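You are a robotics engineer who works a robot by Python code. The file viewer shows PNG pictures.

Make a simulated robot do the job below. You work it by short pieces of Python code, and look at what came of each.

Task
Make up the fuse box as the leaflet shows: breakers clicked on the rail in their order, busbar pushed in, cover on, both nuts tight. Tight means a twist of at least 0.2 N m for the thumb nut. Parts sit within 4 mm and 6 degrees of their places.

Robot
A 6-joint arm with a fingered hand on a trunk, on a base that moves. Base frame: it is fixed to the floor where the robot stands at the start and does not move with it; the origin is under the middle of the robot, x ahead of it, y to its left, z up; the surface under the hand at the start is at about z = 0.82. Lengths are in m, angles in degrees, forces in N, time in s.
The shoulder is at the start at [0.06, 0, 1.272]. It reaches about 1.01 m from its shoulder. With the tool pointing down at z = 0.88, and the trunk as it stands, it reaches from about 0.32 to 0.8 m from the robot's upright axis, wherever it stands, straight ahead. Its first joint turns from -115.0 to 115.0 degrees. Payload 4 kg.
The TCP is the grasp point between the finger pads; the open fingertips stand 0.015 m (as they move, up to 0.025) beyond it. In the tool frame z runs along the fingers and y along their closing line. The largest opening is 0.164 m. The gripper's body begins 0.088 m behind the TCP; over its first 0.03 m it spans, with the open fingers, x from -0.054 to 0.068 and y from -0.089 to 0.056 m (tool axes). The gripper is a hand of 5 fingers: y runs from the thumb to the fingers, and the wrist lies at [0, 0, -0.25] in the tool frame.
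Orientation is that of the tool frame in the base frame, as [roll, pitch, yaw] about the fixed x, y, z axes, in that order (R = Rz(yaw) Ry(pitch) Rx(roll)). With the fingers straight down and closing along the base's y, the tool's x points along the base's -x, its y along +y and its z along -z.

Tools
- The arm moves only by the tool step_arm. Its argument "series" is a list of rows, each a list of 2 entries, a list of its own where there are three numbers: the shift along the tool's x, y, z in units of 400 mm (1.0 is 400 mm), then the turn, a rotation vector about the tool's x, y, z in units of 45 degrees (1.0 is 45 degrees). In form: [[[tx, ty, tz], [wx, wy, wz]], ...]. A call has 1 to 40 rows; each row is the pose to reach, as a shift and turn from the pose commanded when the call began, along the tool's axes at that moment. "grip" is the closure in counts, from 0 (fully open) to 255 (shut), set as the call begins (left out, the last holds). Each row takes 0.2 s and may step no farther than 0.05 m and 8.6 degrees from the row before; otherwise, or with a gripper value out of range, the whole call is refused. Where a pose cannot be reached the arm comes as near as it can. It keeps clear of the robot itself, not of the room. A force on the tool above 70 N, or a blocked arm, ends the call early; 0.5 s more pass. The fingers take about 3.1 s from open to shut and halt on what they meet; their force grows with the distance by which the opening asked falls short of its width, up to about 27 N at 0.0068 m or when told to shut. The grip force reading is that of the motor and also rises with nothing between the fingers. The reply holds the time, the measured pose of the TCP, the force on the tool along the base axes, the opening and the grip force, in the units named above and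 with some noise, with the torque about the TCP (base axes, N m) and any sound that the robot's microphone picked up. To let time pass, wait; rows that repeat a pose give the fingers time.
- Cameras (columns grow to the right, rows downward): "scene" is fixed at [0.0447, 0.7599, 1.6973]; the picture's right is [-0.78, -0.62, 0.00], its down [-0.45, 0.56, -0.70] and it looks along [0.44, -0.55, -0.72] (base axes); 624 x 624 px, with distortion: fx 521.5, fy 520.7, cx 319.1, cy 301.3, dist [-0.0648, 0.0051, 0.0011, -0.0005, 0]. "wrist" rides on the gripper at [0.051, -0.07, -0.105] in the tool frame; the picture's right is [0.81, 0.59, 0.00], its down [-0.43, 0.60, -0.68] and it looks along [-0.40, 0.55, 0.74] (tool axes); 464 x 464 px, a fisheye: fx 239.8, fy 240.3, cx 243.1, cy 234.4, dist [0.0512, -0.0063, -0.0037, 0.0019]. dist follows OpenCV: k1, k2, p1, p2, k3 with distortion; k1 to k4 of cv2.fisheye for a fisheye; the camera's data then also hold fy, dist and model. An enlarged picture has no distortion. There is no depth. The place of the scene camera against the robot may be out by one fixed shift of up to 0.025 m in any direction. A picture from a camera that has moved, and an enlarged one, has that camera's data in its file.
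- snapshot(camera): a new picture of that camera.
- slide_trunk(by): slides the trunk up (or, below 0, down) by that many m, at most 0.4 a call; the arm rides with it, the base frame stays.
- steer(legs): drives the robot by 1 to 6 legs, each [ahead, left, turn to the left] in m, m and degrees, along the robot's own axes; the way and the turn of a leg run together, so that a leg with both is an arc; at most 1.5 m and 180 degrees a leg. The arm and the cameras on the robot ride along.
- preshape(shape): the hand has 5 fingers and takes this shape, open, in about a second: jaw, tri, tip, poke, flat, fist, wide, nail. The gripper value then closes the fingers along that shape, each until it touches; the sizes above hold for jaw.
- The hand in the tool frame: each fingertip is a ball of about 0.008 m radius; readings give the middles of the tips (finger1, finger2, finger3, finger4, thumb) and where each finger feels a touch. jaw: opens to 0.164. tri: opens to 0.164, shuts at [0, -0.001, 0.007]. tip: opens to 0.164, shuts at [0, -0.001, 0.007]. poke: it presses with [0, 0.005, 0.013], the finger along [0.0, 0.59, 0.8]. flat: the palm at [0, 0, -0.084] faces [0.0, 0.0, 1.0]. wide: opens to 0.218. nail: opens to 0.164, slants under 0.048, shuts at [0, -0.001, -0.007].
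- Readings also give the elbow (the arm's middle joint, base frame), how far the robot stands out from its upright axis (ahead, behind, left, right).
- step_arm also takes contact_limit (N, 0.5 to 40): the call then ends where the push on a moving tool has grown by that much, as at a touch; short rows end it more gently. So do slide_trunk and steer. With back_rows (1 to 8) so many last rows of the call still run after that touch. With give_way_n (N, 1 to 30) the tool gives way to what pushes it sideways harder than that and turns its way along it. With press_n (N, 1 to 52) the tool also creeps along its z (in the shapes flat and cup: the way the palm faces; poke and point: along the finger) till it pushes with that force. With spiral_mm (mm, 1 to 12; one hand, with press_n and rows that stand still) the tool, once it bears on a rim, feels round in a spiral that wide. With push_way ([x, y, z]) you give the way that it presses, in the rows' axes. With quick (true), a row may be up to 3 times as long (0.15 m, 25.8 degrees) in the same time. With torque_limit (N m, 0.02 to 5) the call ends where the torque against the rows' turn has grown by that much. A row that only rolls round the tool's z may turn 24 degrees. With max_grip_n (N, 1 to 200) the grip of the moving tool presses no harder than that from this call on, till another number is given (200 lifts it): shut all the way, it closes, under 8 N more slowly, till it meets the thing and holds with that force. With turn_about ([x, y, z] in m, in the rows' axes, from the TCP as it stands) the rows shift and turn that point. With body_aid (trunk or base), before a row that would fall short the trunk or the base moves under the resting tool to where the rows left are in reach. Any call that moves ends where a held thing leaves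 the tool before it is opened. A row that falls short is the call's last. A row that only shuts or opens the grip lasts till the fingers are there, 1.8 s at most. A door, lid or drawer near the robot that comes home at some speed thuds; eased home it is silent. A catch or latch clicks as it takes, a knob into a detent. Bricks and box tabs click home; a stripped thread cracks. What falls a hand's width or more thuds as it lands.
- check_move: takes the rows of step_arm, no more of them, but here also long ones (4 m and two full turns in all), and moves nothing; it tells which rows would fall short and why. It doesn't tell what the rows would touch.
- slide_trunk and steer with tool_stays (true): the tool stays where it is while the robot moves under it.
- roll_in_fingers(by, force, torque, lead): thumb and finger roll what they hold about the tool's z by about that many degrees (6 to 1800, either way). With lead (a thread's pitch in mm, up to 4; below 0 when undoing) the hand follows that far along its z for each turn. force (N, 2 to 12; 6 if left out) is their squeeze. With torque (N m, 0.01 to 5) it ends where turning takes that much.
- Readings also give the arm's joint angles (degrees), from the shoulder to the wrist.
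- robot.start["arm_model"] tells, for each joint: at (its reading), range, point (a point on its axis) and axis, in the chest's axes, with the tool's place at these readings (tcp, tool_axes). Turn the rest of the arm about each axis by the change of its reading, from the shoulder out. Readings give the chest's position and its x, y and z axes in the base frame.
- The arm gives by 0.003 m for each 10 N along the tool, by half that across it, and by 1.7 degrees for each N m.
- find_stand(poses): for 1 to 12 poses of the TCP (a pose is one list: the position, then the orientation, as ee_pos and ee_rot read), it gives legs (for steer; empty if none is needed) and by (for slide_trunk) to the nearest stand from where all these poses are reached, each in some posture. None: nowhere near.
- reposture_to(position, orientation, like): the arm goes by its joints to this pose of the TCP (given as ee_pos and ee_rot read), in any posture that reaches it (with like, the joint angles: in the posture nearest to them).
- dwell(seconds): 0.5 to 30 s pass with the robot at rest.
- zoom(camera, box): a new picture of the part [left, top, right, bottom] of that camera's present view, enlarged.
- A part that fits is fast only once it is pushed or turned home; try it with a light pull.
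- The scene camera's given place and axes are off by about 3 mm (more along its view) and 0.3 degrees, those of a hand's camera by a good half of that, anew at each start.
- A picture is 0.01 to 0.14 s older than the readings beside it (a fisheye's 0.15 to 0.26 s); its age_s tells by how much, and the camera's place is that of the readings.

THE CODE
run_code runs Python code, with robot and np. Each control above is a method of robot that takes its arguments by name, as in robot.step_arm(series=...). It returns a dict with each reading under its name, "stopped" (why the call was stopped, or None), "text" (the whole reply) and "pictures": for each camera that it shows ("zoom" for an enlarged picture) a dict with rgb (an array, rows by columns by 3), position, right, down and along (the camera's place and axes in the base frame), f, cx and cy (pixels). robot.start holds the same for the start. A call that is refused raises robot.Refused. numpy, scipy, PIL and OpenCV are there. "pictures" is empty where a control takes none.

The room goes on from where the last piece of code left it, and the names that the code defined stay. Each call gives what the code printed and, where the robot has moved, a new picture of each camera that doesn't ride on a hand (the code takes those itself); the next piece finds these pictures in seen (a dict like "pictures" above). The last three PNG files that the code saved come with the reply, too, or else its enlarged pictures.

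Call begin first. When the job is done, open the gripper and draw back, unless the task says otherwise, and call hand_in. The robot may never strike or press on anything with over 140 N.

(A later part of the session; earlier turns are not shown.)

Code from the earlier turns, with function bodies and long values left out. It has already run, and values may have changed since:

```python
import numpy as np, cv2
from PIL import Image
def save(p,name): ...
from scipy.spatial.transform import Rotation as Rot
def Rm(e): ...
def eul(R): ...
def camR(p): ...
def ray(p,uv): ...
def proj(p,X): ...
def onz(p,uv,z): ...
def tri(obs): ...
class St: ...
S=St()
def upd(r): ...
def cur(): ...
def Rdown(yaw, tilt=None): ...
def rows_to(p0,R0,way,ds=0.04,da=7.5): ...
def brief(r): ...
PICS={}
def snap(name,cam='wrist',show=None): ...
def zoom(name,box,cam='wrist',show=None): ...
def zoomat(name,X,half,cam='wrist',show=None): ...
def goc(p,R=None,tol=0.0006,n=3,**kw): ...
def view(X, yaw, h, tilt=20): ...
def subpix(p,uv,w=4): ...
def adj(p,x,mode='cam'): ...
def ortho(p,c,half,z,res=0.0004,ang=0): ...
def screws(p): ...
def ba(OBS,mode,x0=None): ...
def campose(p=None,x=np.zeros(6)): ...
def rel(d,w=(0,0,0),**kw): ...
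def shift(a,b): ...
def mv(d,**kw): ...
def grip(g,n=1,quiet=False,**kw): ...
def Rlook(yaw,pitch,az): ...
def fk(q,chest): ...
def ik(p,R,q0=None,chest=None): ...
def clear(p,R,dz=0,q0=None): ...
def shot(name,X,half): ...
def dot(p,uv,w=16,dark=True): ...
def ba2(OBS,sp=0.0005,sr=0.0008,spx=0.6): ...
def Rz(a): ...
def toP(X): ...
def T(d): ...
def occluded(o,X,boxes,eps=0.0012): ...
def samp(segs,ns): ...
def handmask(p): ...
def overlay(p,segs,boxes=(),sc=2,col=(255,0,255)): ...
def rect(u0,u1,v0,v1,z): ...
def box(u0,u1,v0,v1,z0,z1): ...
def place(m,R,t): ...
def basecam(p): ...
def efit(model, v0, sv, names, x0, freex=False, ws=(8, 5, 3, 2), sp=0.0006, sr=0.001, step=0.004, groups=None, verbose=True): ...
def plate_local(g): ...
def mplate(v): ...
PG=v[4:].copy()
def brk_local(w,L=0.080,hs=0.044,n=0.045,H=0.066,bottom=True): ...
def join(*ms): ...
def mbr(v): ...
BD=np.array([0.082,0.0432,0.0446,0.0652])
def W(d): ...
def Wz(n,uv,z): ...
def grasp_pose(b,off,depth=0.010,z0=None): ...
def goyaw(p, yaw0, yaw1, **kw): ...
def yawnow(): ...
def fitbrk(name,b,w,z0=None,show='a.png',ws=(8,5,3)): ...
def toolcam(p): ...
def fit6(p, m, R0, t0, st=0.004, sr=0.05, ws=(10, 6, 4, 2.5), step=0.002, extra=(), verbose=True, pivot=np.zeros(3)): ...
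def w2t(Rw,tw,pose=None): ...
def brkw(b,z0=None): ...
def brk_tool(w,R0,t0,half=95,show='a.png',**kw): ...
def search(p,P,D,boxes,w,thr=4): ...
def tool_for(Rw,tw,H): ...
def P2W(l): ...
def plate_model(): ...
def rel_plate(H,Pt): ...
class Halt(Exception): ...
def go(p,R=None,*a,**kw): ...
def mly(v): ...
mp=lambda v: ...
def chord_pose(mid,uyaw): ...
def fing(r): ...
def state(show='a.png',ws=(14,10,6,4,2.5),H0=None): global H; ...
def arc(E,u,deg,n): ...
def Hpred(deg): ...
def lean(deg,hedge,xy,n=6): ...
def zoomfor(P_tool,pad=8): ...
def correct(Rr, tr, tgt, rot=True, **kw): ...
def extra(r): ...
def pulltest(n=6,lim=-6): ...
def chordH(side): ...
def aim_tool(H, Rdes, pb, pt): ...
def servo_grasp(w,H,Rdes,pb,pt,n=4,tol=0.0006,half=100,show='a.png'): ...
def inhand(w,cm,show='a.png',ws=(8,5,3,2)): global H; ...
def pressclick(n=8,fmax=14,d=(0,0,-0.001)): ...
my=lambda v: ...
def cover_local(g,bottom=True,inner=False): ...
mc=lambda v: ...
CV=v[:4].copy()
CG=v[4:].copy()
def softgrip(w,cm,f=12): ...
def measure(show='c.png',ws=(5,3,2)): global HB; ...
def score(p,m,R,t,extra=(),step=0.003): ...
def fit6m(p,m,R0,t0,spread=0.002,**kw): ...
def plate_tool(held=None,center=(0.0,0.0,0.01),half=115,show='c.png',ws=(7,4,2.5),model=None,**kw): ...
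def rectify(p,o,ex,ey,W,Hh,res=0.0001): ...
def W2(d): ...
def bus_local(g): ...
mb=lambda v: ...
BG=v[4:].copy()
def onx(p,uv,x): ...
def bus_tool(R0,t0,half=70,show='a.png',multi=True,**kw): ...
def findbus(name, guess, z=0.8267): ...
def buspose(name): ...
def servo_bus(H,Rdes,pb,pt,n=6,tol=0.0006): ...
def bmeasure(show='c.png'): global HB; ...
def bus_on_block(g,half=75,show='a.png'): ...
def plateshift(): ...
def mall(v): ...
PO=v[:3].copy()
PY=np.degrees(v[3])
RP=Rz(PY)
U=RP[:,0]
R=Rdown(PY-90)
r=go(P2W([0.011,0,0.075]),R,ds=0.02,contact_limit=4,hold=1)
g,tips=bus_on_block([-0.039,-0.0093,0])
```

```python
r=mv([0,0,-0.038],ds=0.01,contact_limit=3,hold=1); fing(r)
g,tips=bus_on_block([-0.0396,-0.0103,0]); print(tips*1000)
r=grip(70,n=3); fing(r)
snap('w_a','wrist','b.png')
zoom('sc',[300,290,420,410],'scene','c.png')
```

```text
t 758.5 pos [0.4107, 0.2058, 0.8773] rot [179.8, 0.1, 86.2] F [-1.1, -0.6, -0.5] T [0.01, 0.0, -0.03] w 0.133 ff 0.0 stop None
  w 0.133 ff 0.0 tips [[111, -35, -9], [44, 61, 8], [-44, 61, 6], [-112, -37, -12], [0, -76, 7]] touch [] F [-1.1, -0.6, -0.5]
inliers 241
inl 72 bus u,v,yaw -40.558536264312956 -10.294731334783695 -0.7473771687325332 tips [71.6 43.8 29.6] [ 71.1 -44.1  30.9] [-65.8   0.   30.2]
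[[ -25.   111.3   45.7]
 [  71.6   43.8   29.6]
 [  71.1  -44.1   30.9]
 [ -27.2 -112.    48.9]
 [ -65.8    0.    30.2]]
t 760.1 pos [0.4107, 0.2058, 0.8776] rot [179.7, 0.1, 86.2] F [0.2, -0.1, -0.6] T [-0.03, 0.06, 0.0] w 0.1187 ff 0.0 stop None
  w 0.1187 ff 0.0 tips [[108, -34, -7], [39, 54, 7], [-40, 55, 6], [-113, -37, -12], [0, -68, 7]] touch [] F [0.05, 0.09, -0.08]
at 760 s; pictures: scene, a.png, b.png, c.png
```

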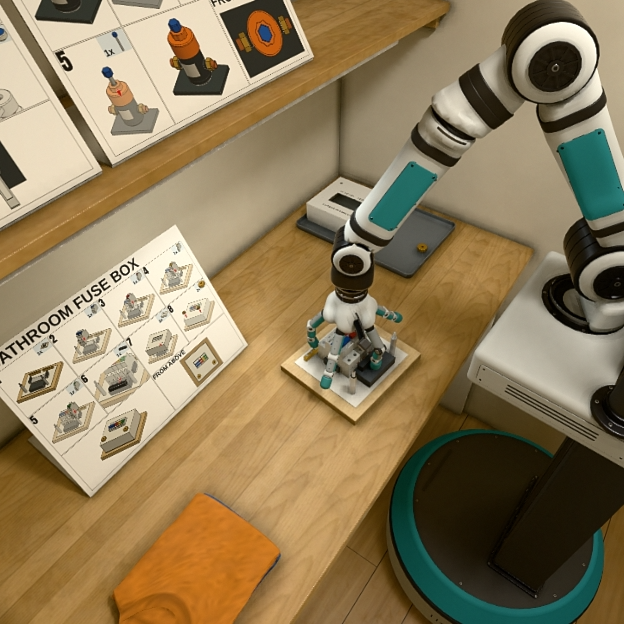

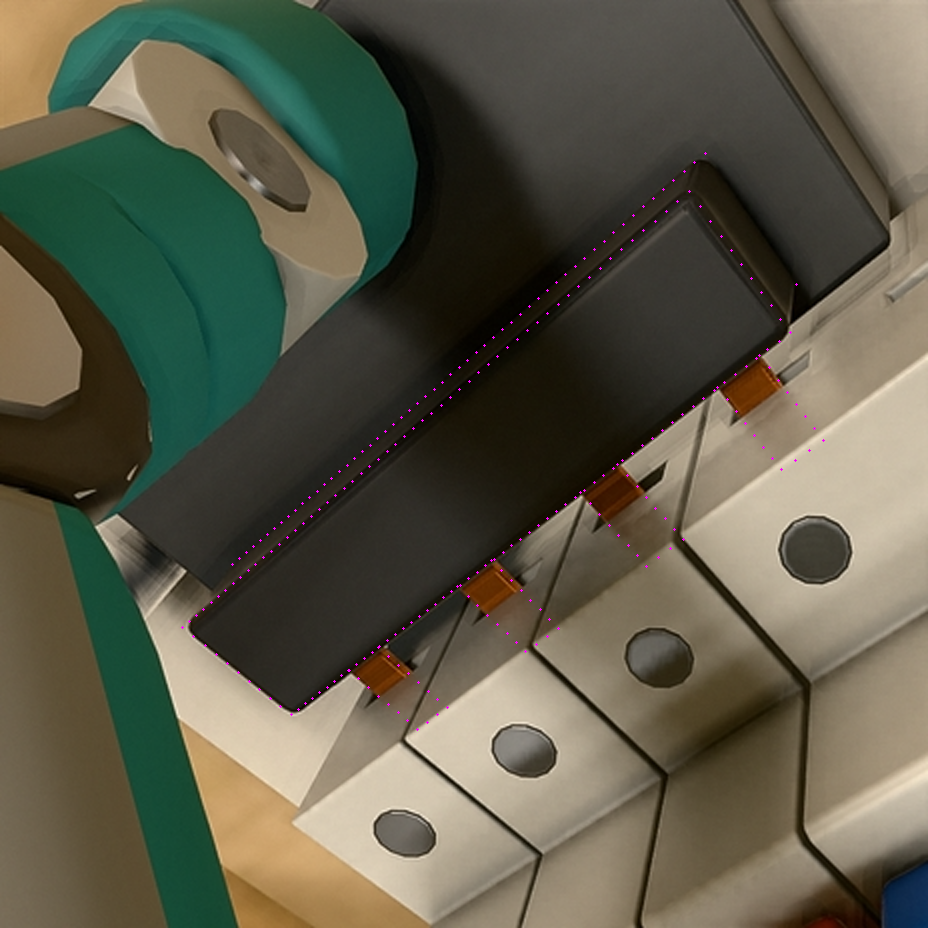

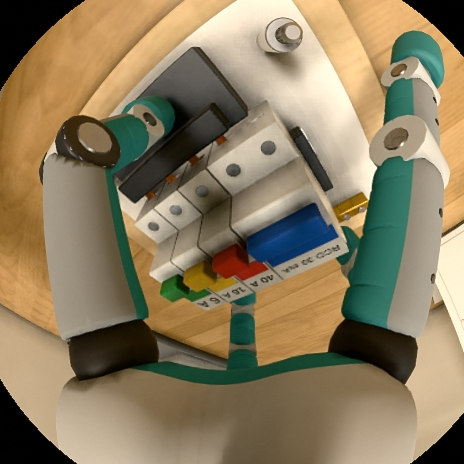

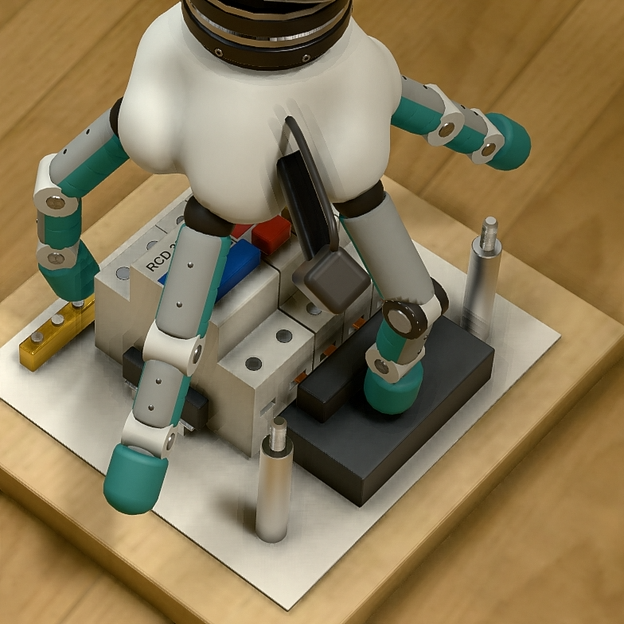

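```python
V=RP[:,1]
r=mv(np.array([0,0,-0.0025])-V*0.0035+U*0.0005,ds=0.002,contact_limit=3,hold=1); fing(r)
r=grip(80,n=3,max_grip_n=6); fing(r); print(extra(r))
r=mv(V*0.0013,ds=0.0007,hold=2,grip=92,max_grip_n=6); fing(r); print(extra(r))
g,tips=bus_on_block([-0.0362,-0.0097,0]); print(tips*1000)
```

```text
t 761.1 pos [0.4106, 0.2007, 0.8756] rot [179.7, 0.1, 86.3] F [0.1, 0.2, 0.9] T [-0.03, 0.0, 0.01] w 0.1187 ff 0.1 stop None
  w 0.1187 ff 0.1 tips [[108, -34, -7], [39, 54, 7], [-39, 55, 6], [-113, -37, -12], [0, -68, 7]] touch [] F [0.1, 0.2, 0.9]
t 762.3 pos [0.4106, 0.2007, 0.8757] rot [179.7, 0.1, 86.2] F [0.1, 0.2, -0.1] T [0.01, -0.01, 0.0] w 0.1123 ff 0.0 stop None
  w 0.1123 ff 0.0 tips [[108, -34, -7], [37, 52, 6], [-38, 51, 6], [-113, -37, -9], [-1, -66, 8]] touch [] F [-0.12, 0.04, 0.05]
[]
t 764.0 pos [0.4099, 0.2029, 0.875] rot [179.7, 0.1, 86.2] F [0.4, -0.4, -0.3] T [0.03, -0.01, 0.0] w 0.1062 ff 0.1 stop None
  w 0.1062 ff 0.1 tips [[113, -37, -11], [35, 49, 8], [-36, 49, 6], [-112, -36, -11], [0, -60, 6]] touch [None, [35, 42, 7], [-36, 43, 7], None, [0, -54, 6]] F [-0.01, -1.06, 0.04]
[]
inliers 177
inl 59 bus u,v,yaw -36.277821008517684 -9.231831837310343 0.07285361561201652 tips [59.7 32.6 25.6] [ 59.9 -38.   27. ] [-49.3  -2.7  27. ]
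[[ -26.2  110.9   43.8]
 [  59.7   32.6   25.6]
 [  59.9  -38.    27. ]
 [ -25.9 -114.    43.8]
 [ -49.3   -2.7   27. ]]
at 764 s; pictures: scene, a.png
```

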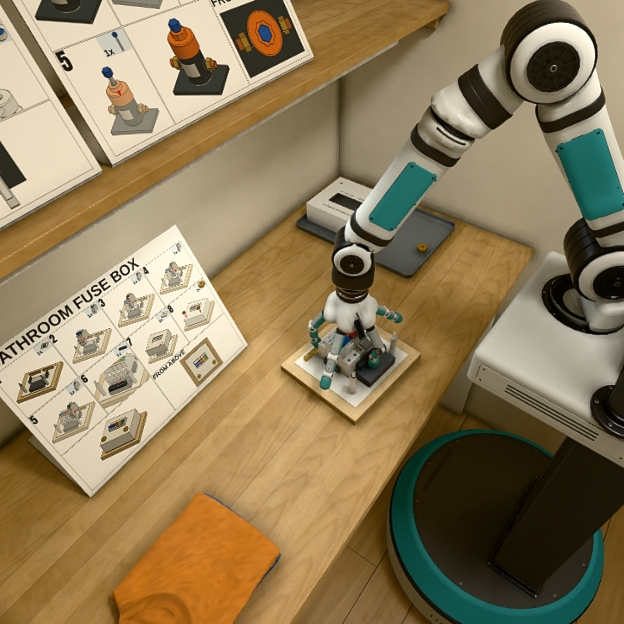

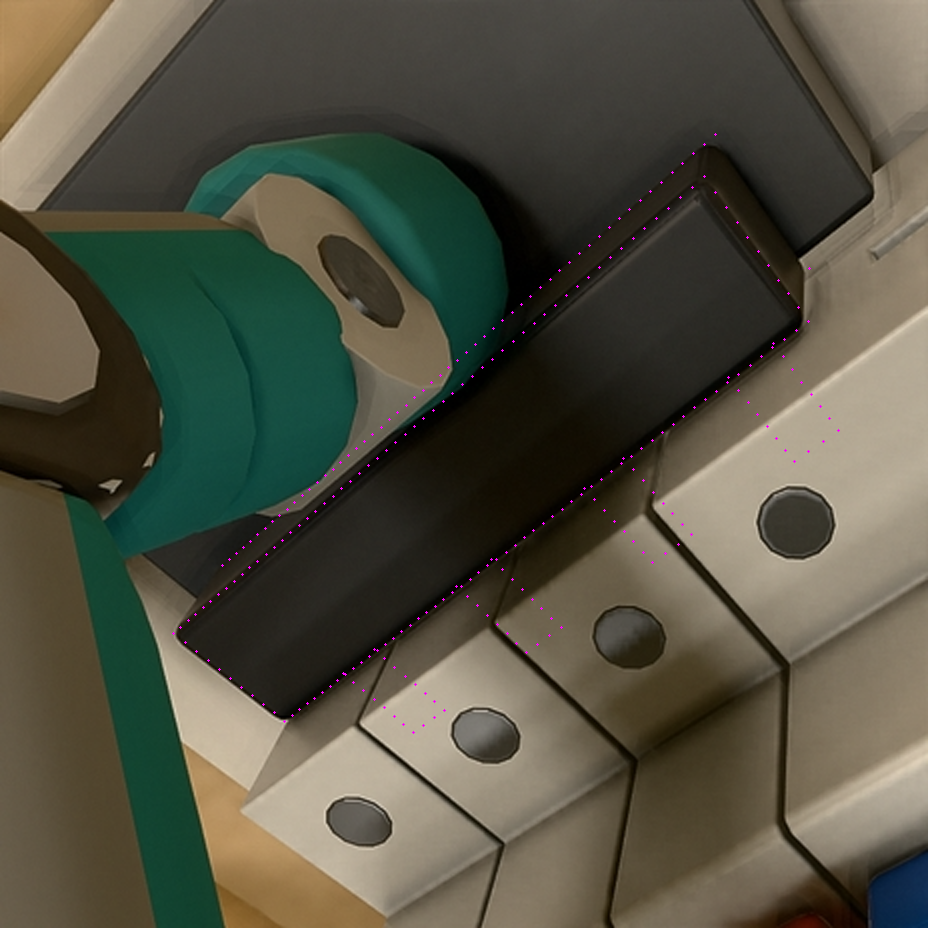

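```python
for f in (10,18,26):
    r=grip(255,n=4,max_grip_n=f); fing(r); print(extra(r))
    if extra(r) or r['stopped']: break
g,tips=bus_on_block([-0.0362,-0.0093,0]); print(tips*1000)
print(r['text'])
```

```text
t 770.3 pos [0.41, 0.203, 0.8746] rot [179.8, 0.1, 86.3] F [0.4, -0.4, -1.5] T [0.03, 0.02, 0.06] w 0.1122 ff 9.5 stop None
  w 0.1122 ff 9.5 tips [[89, -29, 6], [34, 48, 7], [-35, 48, 6], [-89, -29, 4], [0, -59, 6]] touch [None, [34, 42, 6], [-35, 42, 6], None, [0, -54, 8]] F [0.67, -0.41, -1.04]
[]
t 771.5 pos [0.4101, 0.203, 0.8747] rot [179.8, 0.1, 86.3] F [1.1, -1.4, -0.6] T [-0.03, -0.04, 0.08] w 0.1099 ff 18.1 stop None
  w 0.1099 ff 18.1 tips [[89, -29, 6], [34, 47, 7], [-36, 47, 7], [-88, -29, 4], [0, -59, 6]] touch [None, [34, 42, 7], [-35, 42, 7], None, [0, -54, 7]] F [1.16, -0.26, -1.15]
[]
t 773.0 pos [0.41, 0.203, 0.8747] rot [179.7, 0.1, 86.3] F [1.5, 0.0, -0.7] T [0.0, -0.01, 0.07] w 0.107 ff 25.6 stop None
  w 0.107 ff 25.6 tips [[89, -29, 6], [34, 47, 7], [-34, 47, 6], [-89, -29, 5], [0, -57, 6]] touch [None, [34, 42, 7], [-34, 43, 7], None, [0, -54, 6]] F [0.72, -0.23, -1.12]
[]
inliers 175
inl 64 bus u,v,yaw -36.24152139760645 -9.221679356059223 -0.10677001006154131 tips [58.1 31.2 26.2] [ 58.1 -36.3  26.4] [-45.9  -2.3  26.6]
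[[-17.6  86.7  27. ]
 [ 58.1  31.2  26.2]
 [ 58.1 -36.3  26.4]
 [-18.3 -91.4  27.3]
 [-45.9  -2.3  26.6]]
clock: 773.0
ee_pos: [0.41, 0.203, 0.8747]
ee_rot: [179.7, 0.1, 86.3]
ft_force: [1.5, 0.0, -0.7]
mean force: [0.72, -0.23, -1.12]
ft_torque: [0.0, -0.01, 0.07]
gripper_width: 0.107
finger_force: 25.6
shape: tri
fingertips: [[0.0889, -0.0288, 0.0056], [0.0335, 0.0469, 0.0067], [-0.034, 0.047, 0.0065], [-0.0892, -0.0293, 0.0053], [-0.0001, -0.057, 0.0059]]
touch: [-, [0.0338, 0.042, 0.007], [-0.0339, 0.0428, 0.0071], -, [-0.0003, -0.0544, 0.0057]]
joint angles: [-30.0, 24.7, 0.0, 128.0, -0.3, 27.0, 34.0]
elbow: [0.2189, 0.0929, 1.4702]
joints allow a turn about the tool's z of: [140.0, -200.0]
trunk travel left (down, up): [-0.692, 0.298]
robot x, y, heading: [0.0002, -0.0021, 0.1]
stands out: [0.489, 0.308, 0.308, 0.308]
chest position: [0.0012, 0.0021, 1.1623]
chest axes: [[1.0, 0.0, -0.0012], [0.0, 1.0, -0.0016], [0.0012, 0.0016, 1.0]]
at 775 s; pictures: scene, a.png
```

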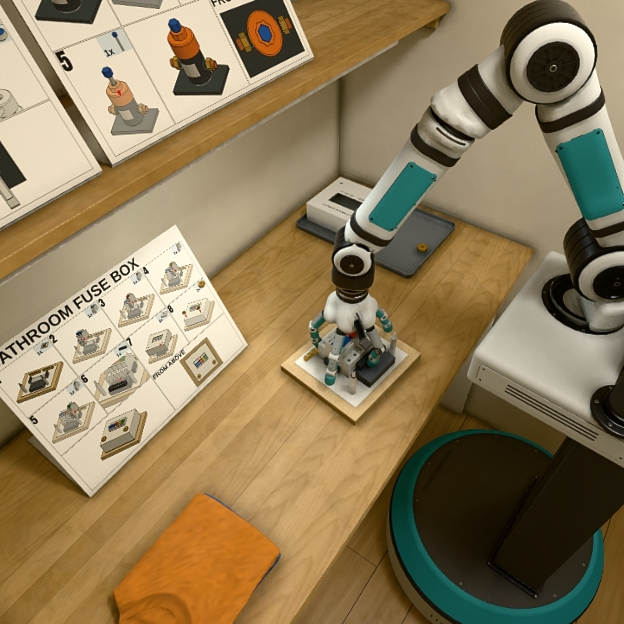

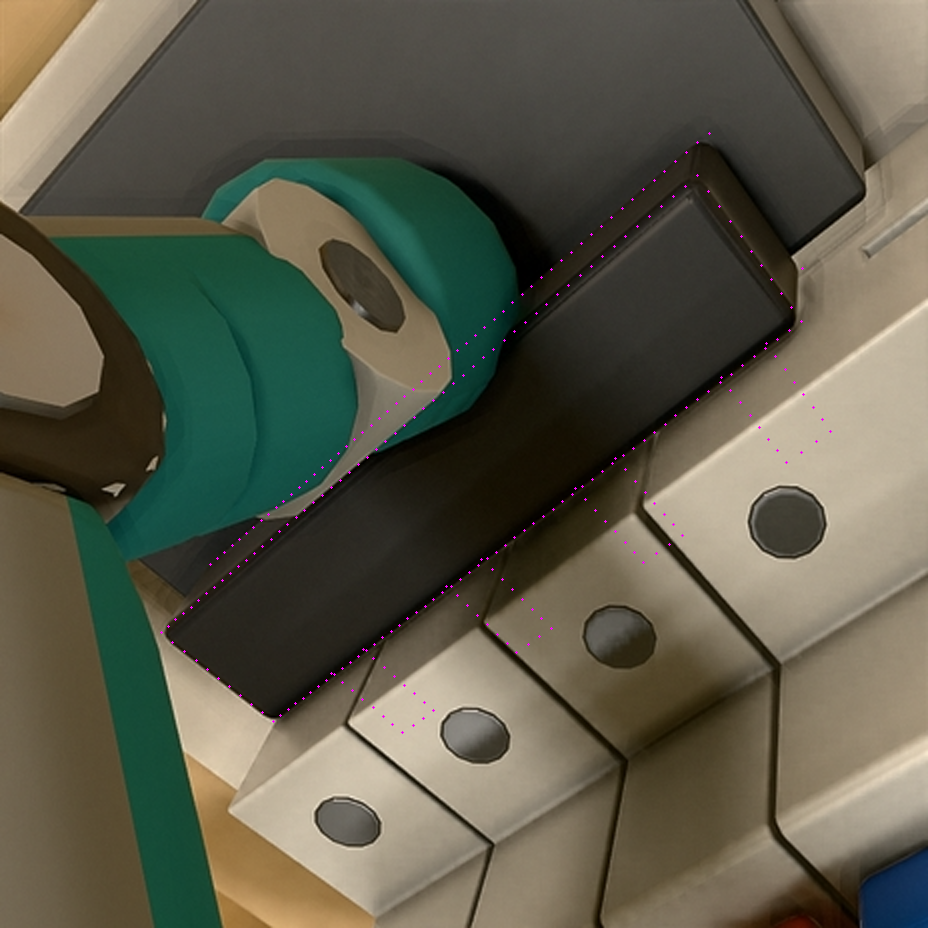

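```python
r=grip(255,n=3,max_grip_n=6); 
r=grip(55,n=5,max_grip_n=200); fing(r); print(extra(r))
r=mv([0,0,0.04],ds=0.01,contact_limit=4,hold=1); fing(r)
g,tips=bus_on_block([-0.0362,-0.0093,0]); print(tips*1000)
Pt=plate_tool(show='b.png'); pm,Rm=cur(); print('plate world',pm+Rm@Pt[1],eul(Rm@Pt[0]),PO,PY)
r=mv([0,0,0.06],ds=0.02)
for n in ('c0','c1','c2'): print(n,PICS[n]['ee'][0],eul(PICS[n]['ee'][1]))
save(PICS['c0'],'c.png')
```

```text
t 778.3 pos [0.4104, 0.2029, 0.8747] rot [179.6, 0.1, 86.2] F [2.4, -1.3, 1.4] T [0.0, -0.05, -0.01] w 0.1111 ff 7.1 stop None
t 780.5 pos [0.4099, 0.203, 0.8749] rot [179.7, 0.1, 86.2] F [-0.6, 0.0, 0.3] T [0.05, -0.01, 0.01] w 0.1295 ff 0.2 stop None
  w 0.1295 ff 0.2 tips [[112, -36, -11], [42, 58, 7], [-42, 58, 7], [-113, -36, -12], [0, -72, 7]] touch [] F [0.43, -0.12, -0.11]
[]
t 782.7 pos [0.4103, 0.2045, 0.9154] rot [179.7, 0.1, 86.2] F [0.6, 0.0, -0.2] T [0.01, 0.0, -0.04] w 0.1295 ff 0.0 stop None
  w 0.1295 ff 0.0 tips [[112, -36, -11], [42, 58, 7], [-42, 58, 7], [-113, -36, -12], [0, -72, 7]] touch [] F [0.6, 0.0, -0.2]
inliers 298
inl 76 bus u,v,yaw -36.18235910128331 -9.613007131293765 -0.25048257096493187 tips [68.7 40.5 67.2] [ 69.1 -43.8  67.2] [-60.8  -1.7  66.7]
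[[ -25.1  110.6   85.5]
 [  68.7   40.5   67.2]
 [  69.1  -43.8   67.2]
 [ -25.7 -114.4   85.5]
 [ -60.8   -1.7   66.7]]
inliers 393
plate world [0.3994 0.2067 0.8414] [-0.244  -0.0406 -3.7207] [0.4012 0.2059 0.8418] -3.6500215208947178
Traceback (most recent call last):
  File "code13", line 24, in mv
    kw.setdefault('gain',0); return go(S.cp+np.array(d,float),S.cR,**kw)
                                    ~~^^^^^^^^^^^^^^^^^^^^^^^^^^^^^^^^^^
  File "code30", line 6, in go
    r=_go0(p,R,*a,**kw)
  File "code13", line 14, in go
    pm,Rmm=cur(); F=np.array(r['ft_force'])
           ~~~^^
  File "code5", line 10, in cur
    return np.array(S.last['ee_pos'],float),Rm(S.last['ee_rot'])
                                            ~~^^^^^^^^^^^^^^^^^^
TypeError: 'numpy.ndarray' object is not callable
at 784 s; pictures: scene, a.png, b.png
```

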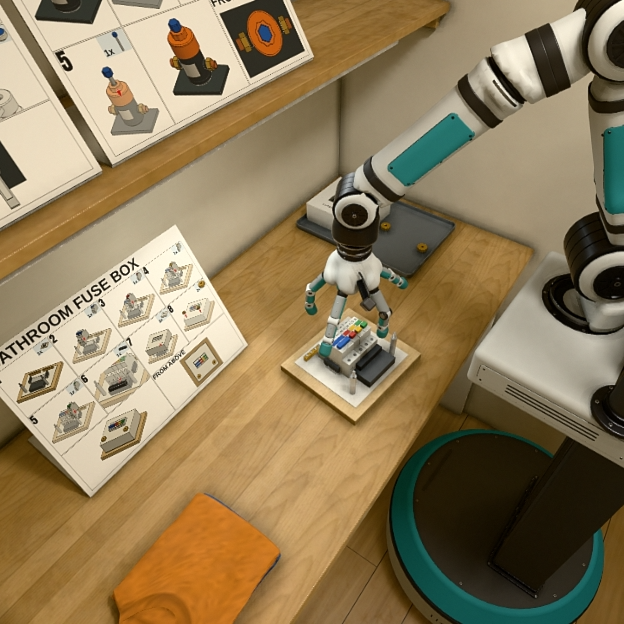

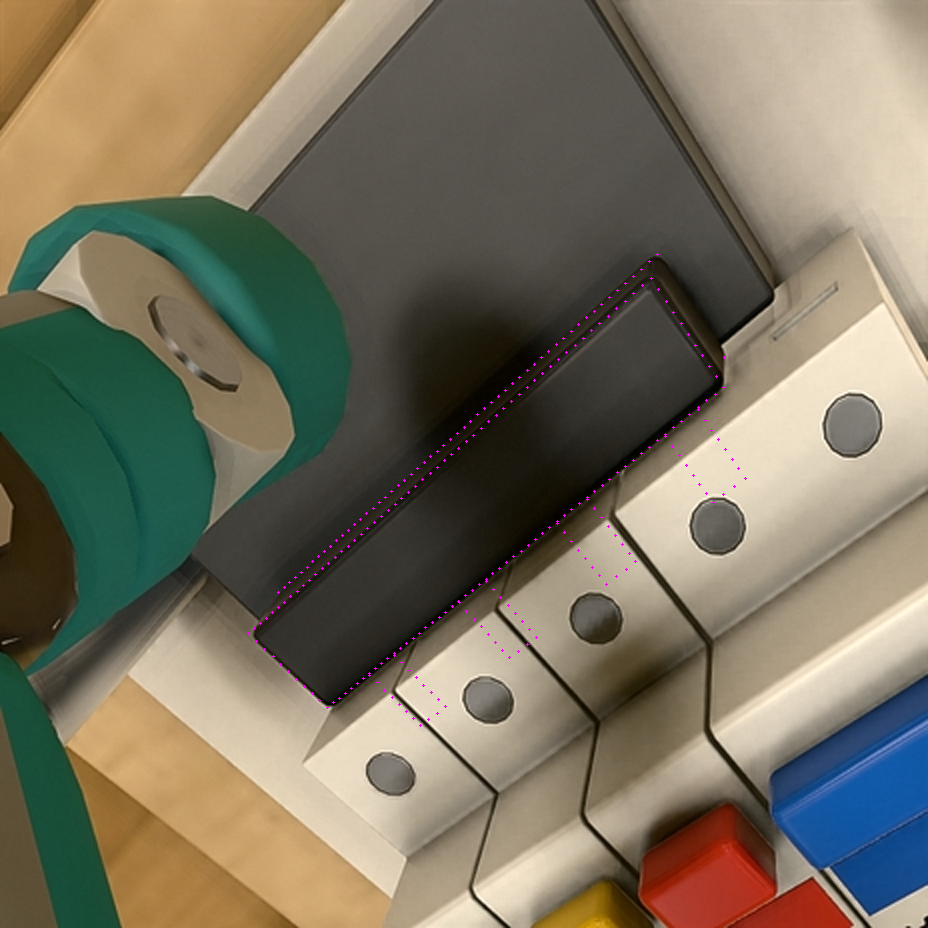

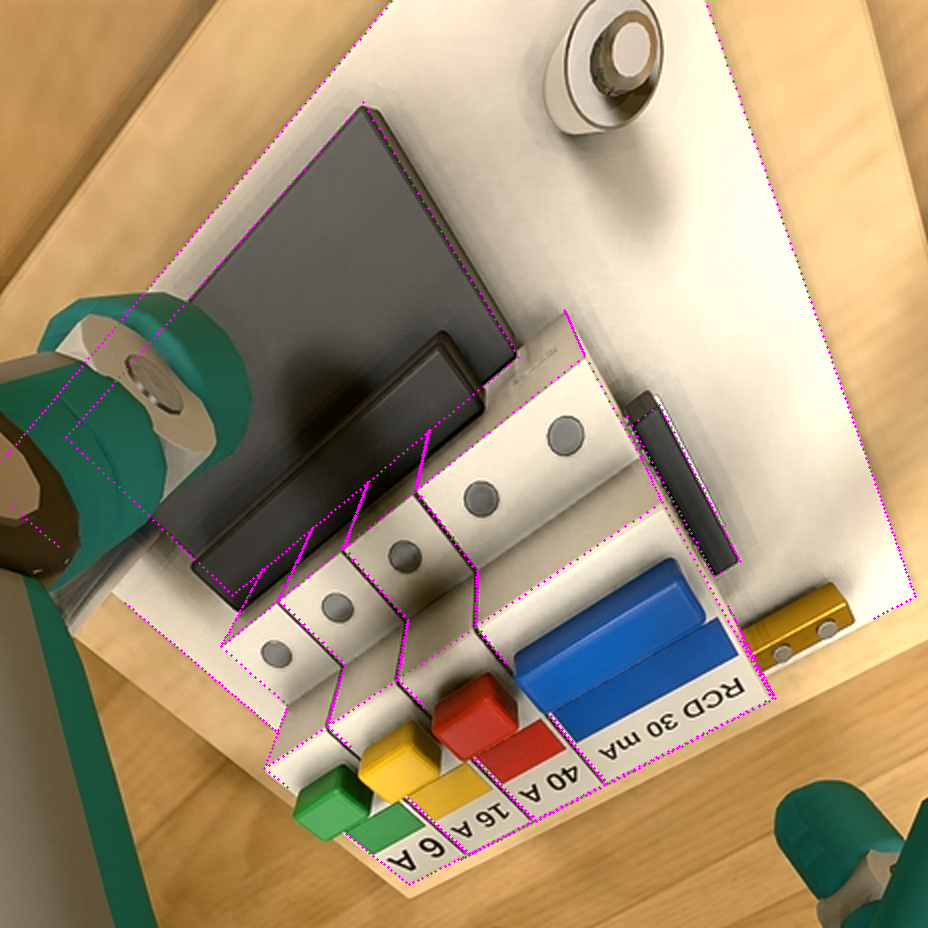

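```python
def Rm(e): return Rot.from_euler('xyz',e,degrees=True).as_matrix()
S.cp=S.cp+[0,0,0.06]; print(S.cp,cur()[0],eul(S.cR),eul(cur()[1]))
for n in ('c0','c1','c2'): print(n,PICS[n]['ee'][0],eul(PICS[n]['ee'][1]))
save(PICS['c0'],'a.png'); save(PICS['c2'],'b.png')
zoom('sc',[295,165,405,275],'scene','c.png')
print(CV,CG)
```

```text
[0.4122 0.2028 0.9759] [0.4102 0.2037 0.9762] [179.91     0.0301  86.305 ] [179.7   0.1  86.2]
c0 [ 0.6614 -0.0517  0.9449] [-179.9   -0.2  108. ]
c1 [ 0.6993 -0.0985  0.9442] [179.9   0.1  60.2]
c2 [ 0.6905 -0.169   0.945 ] [180.    0.1 140. ]
[ 0.7101 -0.2032  1.6057  0.8262] [ 0.0803  0.0851  0.0552 -0.0111  0.0356  0.0463]
at 784 s; pictures: a.png, b.png, c.png
```

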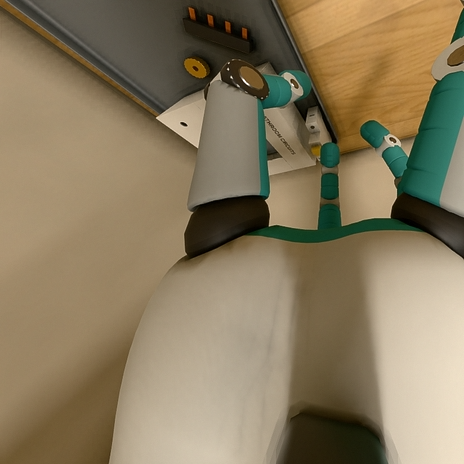

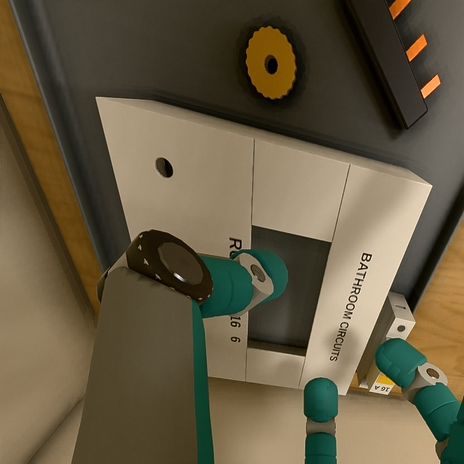

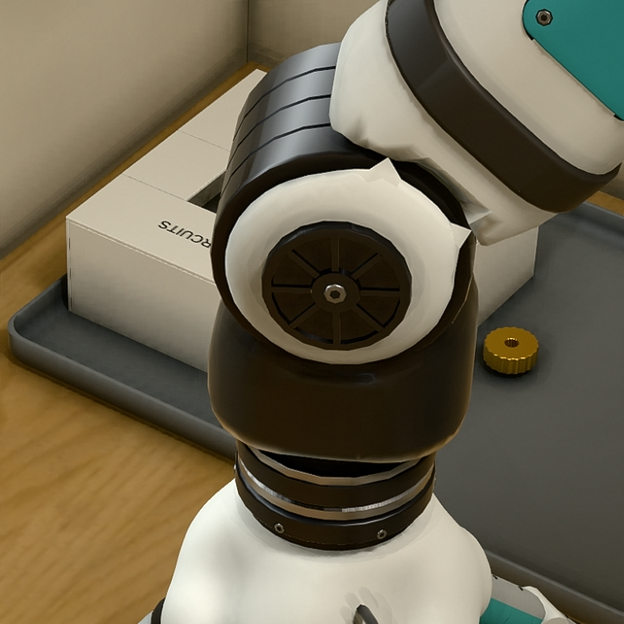

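```python
r=go([0.47,0.03,0.98],Rdown(-45),ds=0.03)
r=upd(robot.preshape(shape='wide')); fing(r); print(r['text'][:600])
for gg in (20,40):
    r=grip(gg,n=2); fing(r)
c=proj(robot.snapshot(camera='scene')['pictures']['scene'],S.cp+[0,0,0.04])[0]
zoom('sc',[c[0]-75,c[1]-75,c[0]+75,c[1]+75],'scene','a.png')
snap('w_a','wrist','b.png');
```

```text
t 785.9 pos [0.4696, 0.0288, 0.9812] rot [179.8, -0.1, 135.0] F [0.6, 0.1, 0.9] T [0.02, -0.01, 0.01] w 0.1295 ff 0.0 stop None
  w 0.1935 ff 0.0 tips [[112, -36, -10], [69, 94, -9], [-70, 95, -10], [-110, -36, -10], [1, -112, -8]] touch [] F [-0.2, 0.1, 0.2]
clock: 786.8
ee_pos: [0.4695, 0.0287, 0.9803]
ee_rot: [179.8, 0.0, 135.0]
ft_force: [-0.2, 0.1, 0.2]
ft_torque: [0.0, -0.04, 0.01]
gripper_width: 0.1935
finger_force: 0.0
shape: wide
fingertips: [[0.1117, -0.0362, -0.0101], [0.0688, 0.0942, -0.009], [-0.0698, 0.0948, -0.0102], [-0.1098, -0.0364, -0.0103], [0.0006, -0.1125, -0.0085]]
joint angles: [-3.9, 11.0, 0.0, 126.3, 0.2, 42.5, -41.2]
elbow: [0.1657, 0.0041, 1.501]
trunk travel left (down, up): [-0.692, 0.298]
robot x, y, heading: [0.0002, -0.0021, 0.1]
stands out: [0.597, 0.308, 0.308, 0.308]
chest position: [0.0017, 0.0017, 1.1621]
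chest
t 788.1 pos [0.4695, 0.0287, 0.9803] rot [179.9, -0.1, 134.9] F [0.2, 0.3, 0.2] T [0.0, -0.02, -0.02] w 0.2025 ff 0.1 stop None
  w 0.2025 ff 0.1 tips [[103, -34, -5], [64, 88, -5], [-63, 87, -5], [-103, -33, -5], [0, -108, -6]] touch [] F [-0.07, -0.1, -0.08]
t 789.8 pos [0.4695, 0.0287, 0.9803] rot [179.9, -0.1, 134.9] F [-0.9, -1.0, 0.5] T [0.02, -0.03, -0.03] w 0.1835 ff 0.0 stop None
  w 0.1835 ff 0.0 tips [[95, -32, 1], [59, 80, 1], [-57, 80, 0], [-94, -31, 0], [0, -100, 1]] touch [] F [-0.19, -0.21, -0.07]
at 790 s; pictures: scene, a.png, b.png
```

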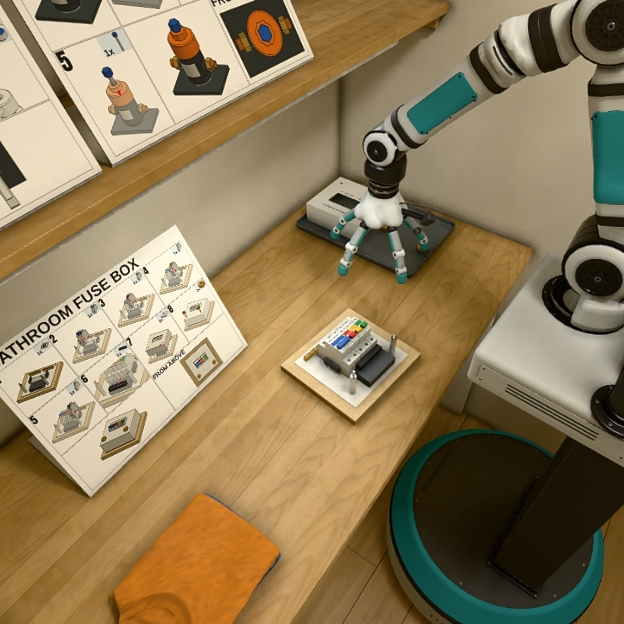

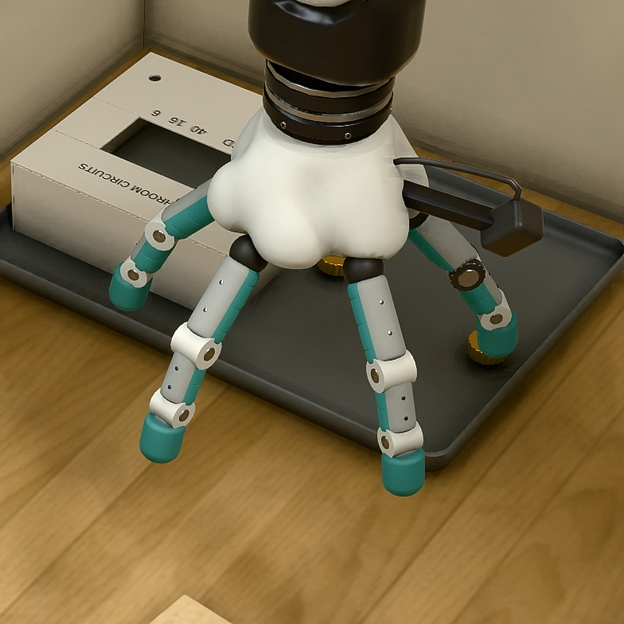

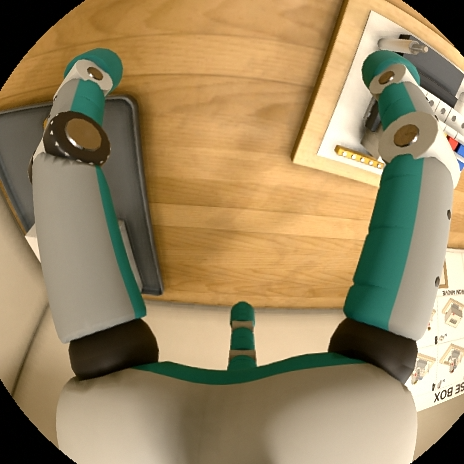

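```python
RC=Rz(np.degrees(CV[2])); OC=np.array([CV[0],CV[1],CV[3]])
pc=OC+RC@[0.009,0,0]; print(pc)
for dz in (0,-0.09,-0.13):
    for z in (0.868,0.93):
        print(dz,z,clear([pc[0],pc[1],z],Rdown(2),dz,q0=[15,50,0,70,0,60,-107]))
    print(dz,'plate',clear(P2W([0.009,0,0.04]),Rdown(PY-90),dz,q0=[-30,25,0,128,0,27,34]),clear(P2W([0.009,0,0.14]),Rdown(PY-90),dz,q0=[-30,25,0,128,0,27,34]))
```

```text
[ 0.7097 -0.1942  0.8262]
0 0.868 {'q': array([  17.,   59.,   -0.,   66.,   -0.,   56., -109.]), 'err': np.float64(0.0), 'shelf': 0.067, 'elbow': array([ 0.368, -0.092,  1.313])}
0 0.93 {'q': array([  17.,   53.,    0.,   66.,   -0.,   61., -109.]), 'err': np.float64(0.0), 'shelf': 0.03, 'elbow': array([ 0.353, -0.088,  1.343])}
0 plate {'q': array([-30.,  24.,  -0., 128.,  -0.,  28.,  34.]), 'err': np.float64(0.0), 'shelf': 0.196, 'elbow': array([0.215, 0.091, 1.469])} {'q': array([-30.,  11.,   0., 127.,  -0.,  43.,  34.]), 'err': np.float64(0.0), 'shelf': 0.145, 'elbow': array([0.149, 0.052, 1.502])}
-0.09 0.868 {'q': array([  17.,   51.,   -0.,   65.,   -0.,   63., -109.]), 'err': np.float64(0.0), 'shelf': 0.095, 'elbow': array([ 0.347, -0.086,  1.264])}
-0.09 0.93 {'q': array([  17.,   47.,    0.,   63.,   -0.,   70., -109.]), 'err': np.float64(0.0), 'shelf': 0.056, 'elbow': array([ 0.333, -0.082,  1.284])}
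-0.09 plate {'q': array([-30.,  12.,   0., 127.,  -0.,  41.,  34.]), 'err': np.float64(0.0), 'shelf': 0.208, 'elbow': array([0.155, 0.056, 1.41 ])} {'q': array([-30.,   2.,   0., 122.,  -0.,  56.,  34.]), 'err': np.float64(0.0), 'shelf': 0.145, 'elbow': array([0.102, 0.024, 1.424])}
-0.13 0.868 {'q': array([  17.,   48.,    0.,   64.,   -0.,   67., -109.]), 'err': np.float64(0.0), 'shelf': 0.109, 'elbow': array([ 0.338, -0.083,  1.237])}
-0.13 0.93 {'q': array([  17.,   45.,   -0.,   60.,   -0.,   74., -109.]), 'err': np.float64(0.0), 'shelf': 0.069, 'elbow': array([ 0.327, -0.08 ,  1.253])}
-0.13 plate {'q': array([-30.,   7.,   0., 126.,  -0.,  47.,  34.]), 'err': np.float64(0.0), 'shelf': 0.209, 'elbow': array([0.132, 0.042, 1.378])} {'q': array([-30.,  -1.,   0., 119.,  -0.,  62.,  34.]), 'err': np.float64(0.0), 'shelf': 0.145, 'elbow': array([0.086, 0.015, 1.386])}
at 790 s; pictures: none, as the robot has not moved
```

```python
r=upd(robot.slide_trunk(by=-0.09,tool_stays=True)); brief(r); S.cp,_=cur()
r=go([0.56,-0.12,0.945],Rdown(2),ds=0.03,grip=18)
r=go([pc[0],pc[1],0.93],Rdown(2),ds=0.025,hold=1); fing(r); print(r['joint angles'],r['chest position'])
def cover_tool(R0=None,t0=None,show='c.png',name='cv',**kw):
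    if R0 is None:
        pm,Rq=cur(); R0,t0=w2t(RC,OC,((S.cp+pm)/2,S.cR))
    p=toolcam(zoom(name,[60,0,404,344])); m=cover_local(CG)
    R,t=fit6m(p,m,R0,t0,st=0.003,sr=0.006,ws=(7,4,2.5),step=0.003,pivot=np.array([0,0,0.055]),**kw)
    if show: Image.fromarray(overlay(p,*place(m,R,t))).save(show)
    return R,t
Ct=cover_tool(); print(Ct[1]*1000,eul(Ct[0])); print(S.cp+S.cR@Ct[1],eul(S.cR@Ct[0]))
snap('w_a','wrist','b.png');
```

```text
t 791.6 pos [0.4685, 0.0288, 0.981] rot [179.9, -0.1, 134.9] F [0.1, -0.4, 0.3] T [-0.03, 0.02, 0.0] w 0.1842 ff 0.1 stop None
t 794.2 pos [0.559, -0.1211, 0.9424] rot [-179.9, -0.1, -177.9] F [-0.1, -0.6, -0.5] T [-0.02, 0.03, 0.0] w 0.202 ff 0.0 stop None
t 796.2 pos [0.709, -0.1928, 0.9288] rot [180.0, -0.2, -177.9] F [-0.1, -0.2, 0.3] T [0.03, -0.03, -0.02] w 0.202 ff 0.1 stop None
  w 0.202 ff 0.1 tips [[104, -34, -6], [64, 87, -5], [-64, 88, -6], [-103, -34, -6], [0, -109, -6]] touch [] F [-0.1, -0.2, 0.3]
[16.6, 47.0, 0.0, 63.7, 0.1, 69.4, -108.8] [0.0024, 0.0007, 1.0746]
inliers 285
[  0.3389 -10.2841 103.3126] [179.6181  -0.1379  90.1717]
[ 0.7094 -0.2041  0.8263] [-0.3219  0.1381 91.8585]
at 796 s; pictures: scene, c.png, b.png
```

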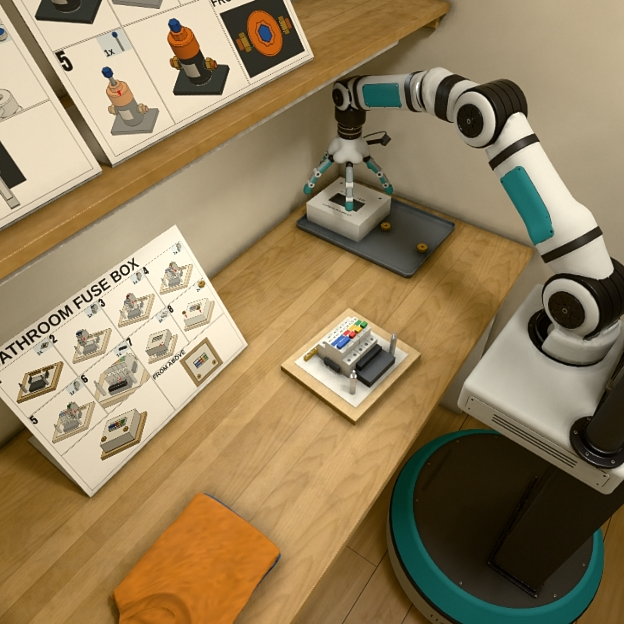

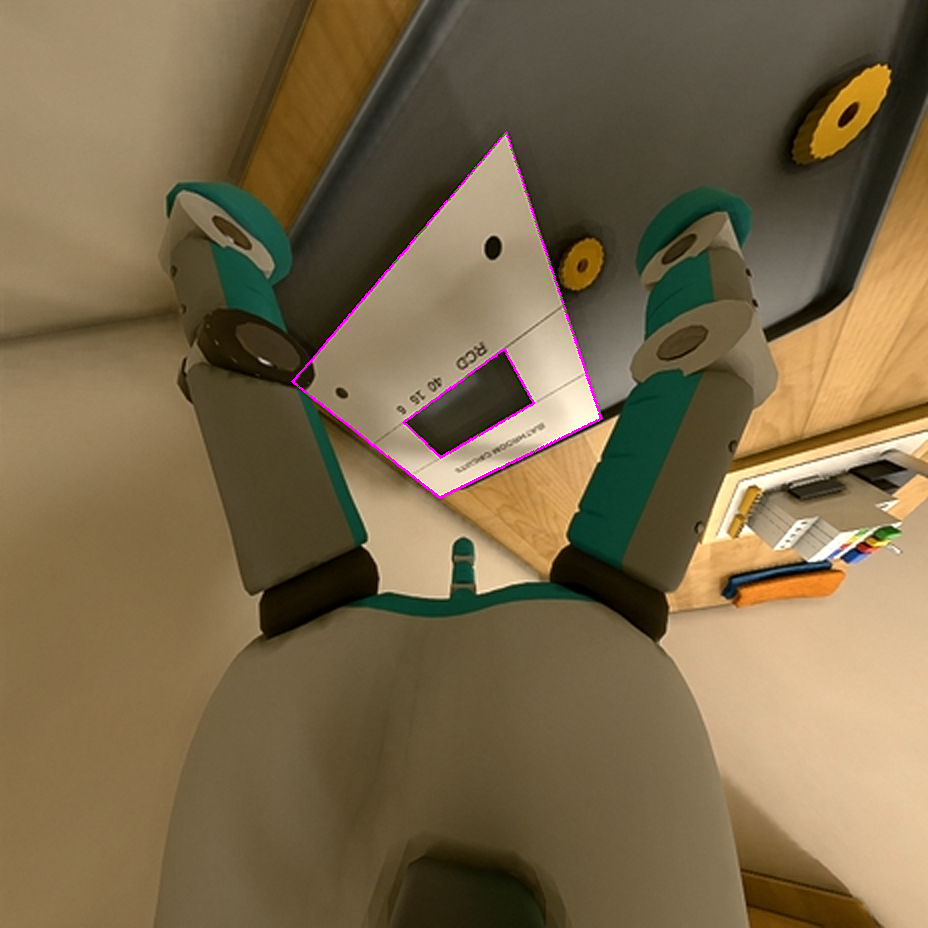

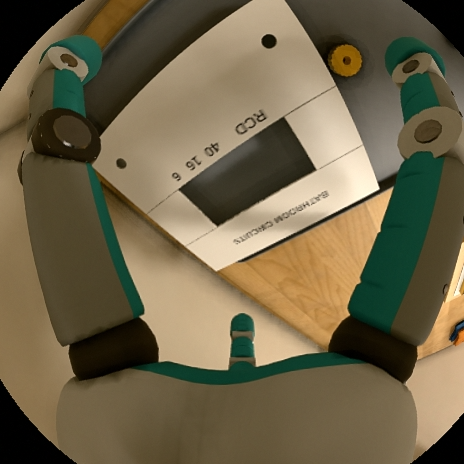

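```python
def blob(p,uv,rad,dark=True):
    im=np.asarray(p['rgb']).astype(float).mean(2); u,v=int(uv[0]),int(uv[1]); sub=im[v-rad:v+rad+1,u-rad:u+rad+1]
    bg=np.median(np.r_[sub[0],sub[-1],sub[:,0],sub[:,-1]]); m=(sub<0.75*bg)
    from scipy import ndimage as ni
    m=ni.binary_fill_holes(m); lab,n=ni.label(m); k=1+np.argmax(ni.sum(m,lab,range(1,n+1))); m=lab==k
    cs,_=cv2.findContours(m.astype(np.uint8),cv2.RETR_EXTERNAL,cv2.CHAIN_APPROX_NONE)
    return cs[0][:,0,:].astype(float)+[u-rad,v-rad]
def onplane(p,uvs,R,t,z):
    out=[]
    for uv in uvs:
        o,d=ray(p,uv); o=R.T@(o-t); d=R.T@d; out.append(o+d*(z-o[2])/d[2])
    return np.array(out)
def circ(P):
    A=np.c_[2*P[:,:2],np.ones(len(P))]; s=np.linalg.lstsq(A,(P[:,:2]**2).sum(1),rcond=None)[0]; return s[:2],np.sqrt(s[2]+s[0]**2+s[1]**2)
import cv2
p=toolcam(PICS['cv'])
try:
    for uv,rad in (((493,247),22),((341,393),14)):
        c,rr=circ(onplane(p,blob(p,uv,rad),*Ct,CG[2])); print(c*1000,rr*1000)
except Exception as e: print('err',e)
d=S.cR@np.array([Ct[1][0],Ct[1][1]+0.009,0])
r=mv(d+[0,0,-0.035],ds=0.015,hold=1)
Ct=cover_tool(); print(Ct[1]*1000,eul(Ct[0]))
```

```text
err index 0 is out of bounds for axis 1 with size 0
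t 797.2 pos [0.7103, -0.1943, 0.8932] rot [180.0, -0.1, -177.9] F [1.1, -0.2, 0.8] T [0.01, 0.01, 0.01] w 0.202 ff 0.0 stop None
inliers 248
[ 1.3813 -8.4769 68.0082] [179.8598   0.1318  90.1465]
at 797 s; pictures: scene, c.png
```

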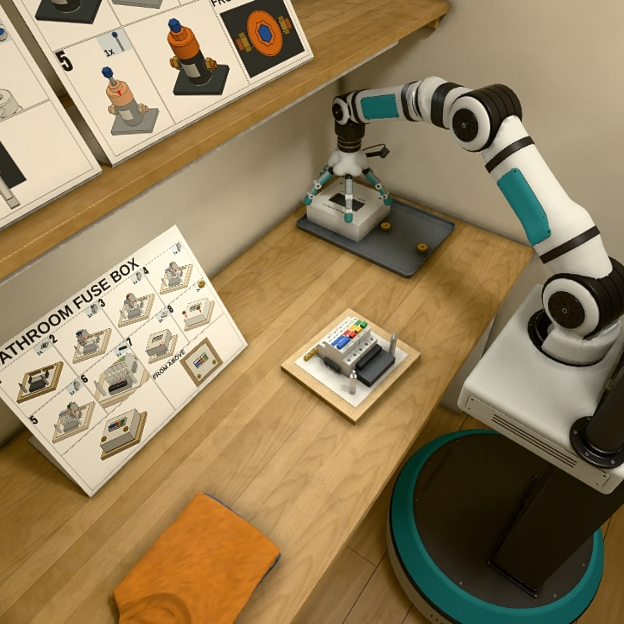

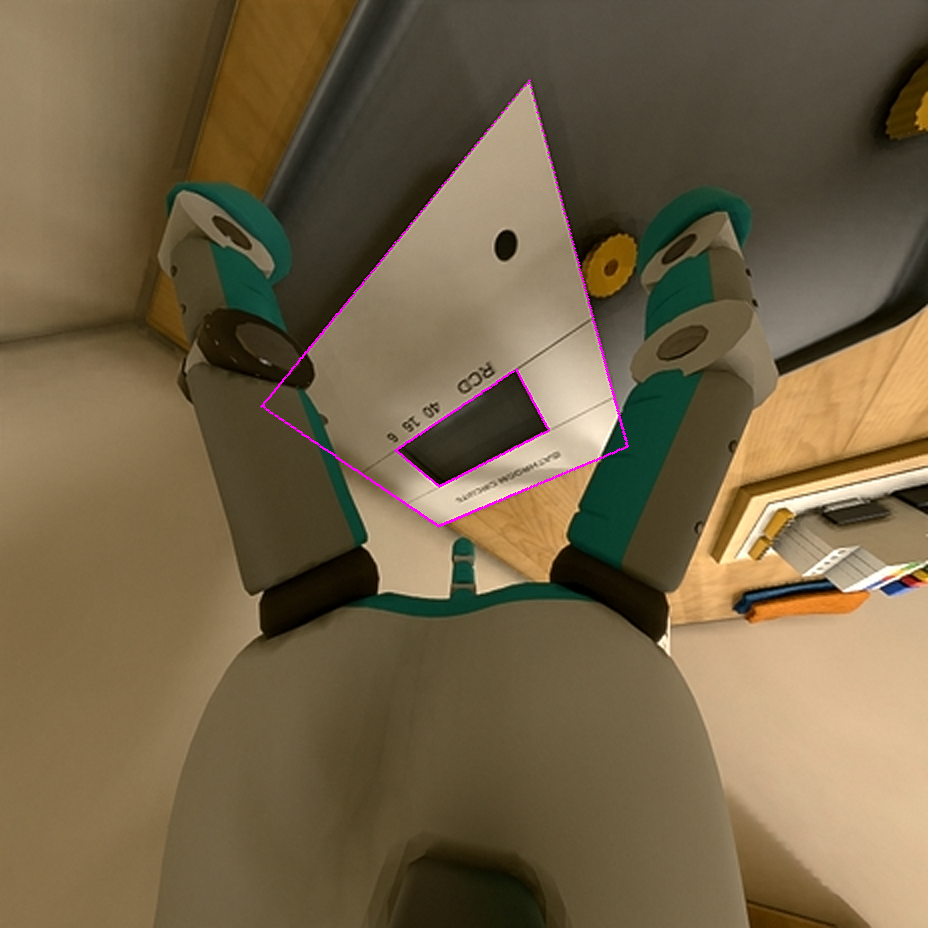

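```python
print(PICS['cv']['rgb'].shape)
def hole_in(Ct,sv=1,half=30,show=None):
    X=Ct[1]+Ct[0]@[-0.0548,sv*0.0637,CG[2]]; c=proj(toolcam(PICS['w1']),X)[0]; c=np.clip(c,half,464-half)
    p=toolcam(zoom('h',[c[0]-half,c[1]-half,c[0]+half,c[1]+half],show=show)); uv=proj(p,X)[0]
    c,rr=circ(onplane(p,blob(p,np.clip(uv,111,464-112),110),*Ct,CG[2])); print('hole',c*1000,'r',rr*1000); return c
try: hl=hole_in(Ct,show='a.png')
except Exception as e: print('err',e)
d=S.cR@np.array([Ct[1][0],Ct[1][1]+0.009,0])
r=mv(d*0.7+[0,0,-0.029],ds=0.008,hold=1,contact_limit=3); fing(r)
Ct=cover_tool(); print(Ct[1]*1000,eul(Ct[0]))
zoom('sc',[295,145,405,255],'scene','b.png');
```

```text
(464, 464, 3)
hole [-54.8216  64.184 ] r 4.234673206445266
t 798.7 pos [0.7118, -0.1935, 0.8645] rot [180.0, -0.1, -177.9] F [-0.3, 0.7, 0.4] T [0.01, -0.03, 0.0] w 0.202 ff 0.0 stop None
  w 0.202 ff 0.0 tips [[104, -34, -6], [64, 87, -5], [-64, 88, -6], [-103, -34, -6], [0, -109, -6]] touch [] F [-0.3, 0.7, 0.4]
inliers 204
[ 1.2346 -9.9987 40.9745] [179.8838   0.1218  90.1864]
at 799 s; pictures: scene, a.png, c.png, b.png
```

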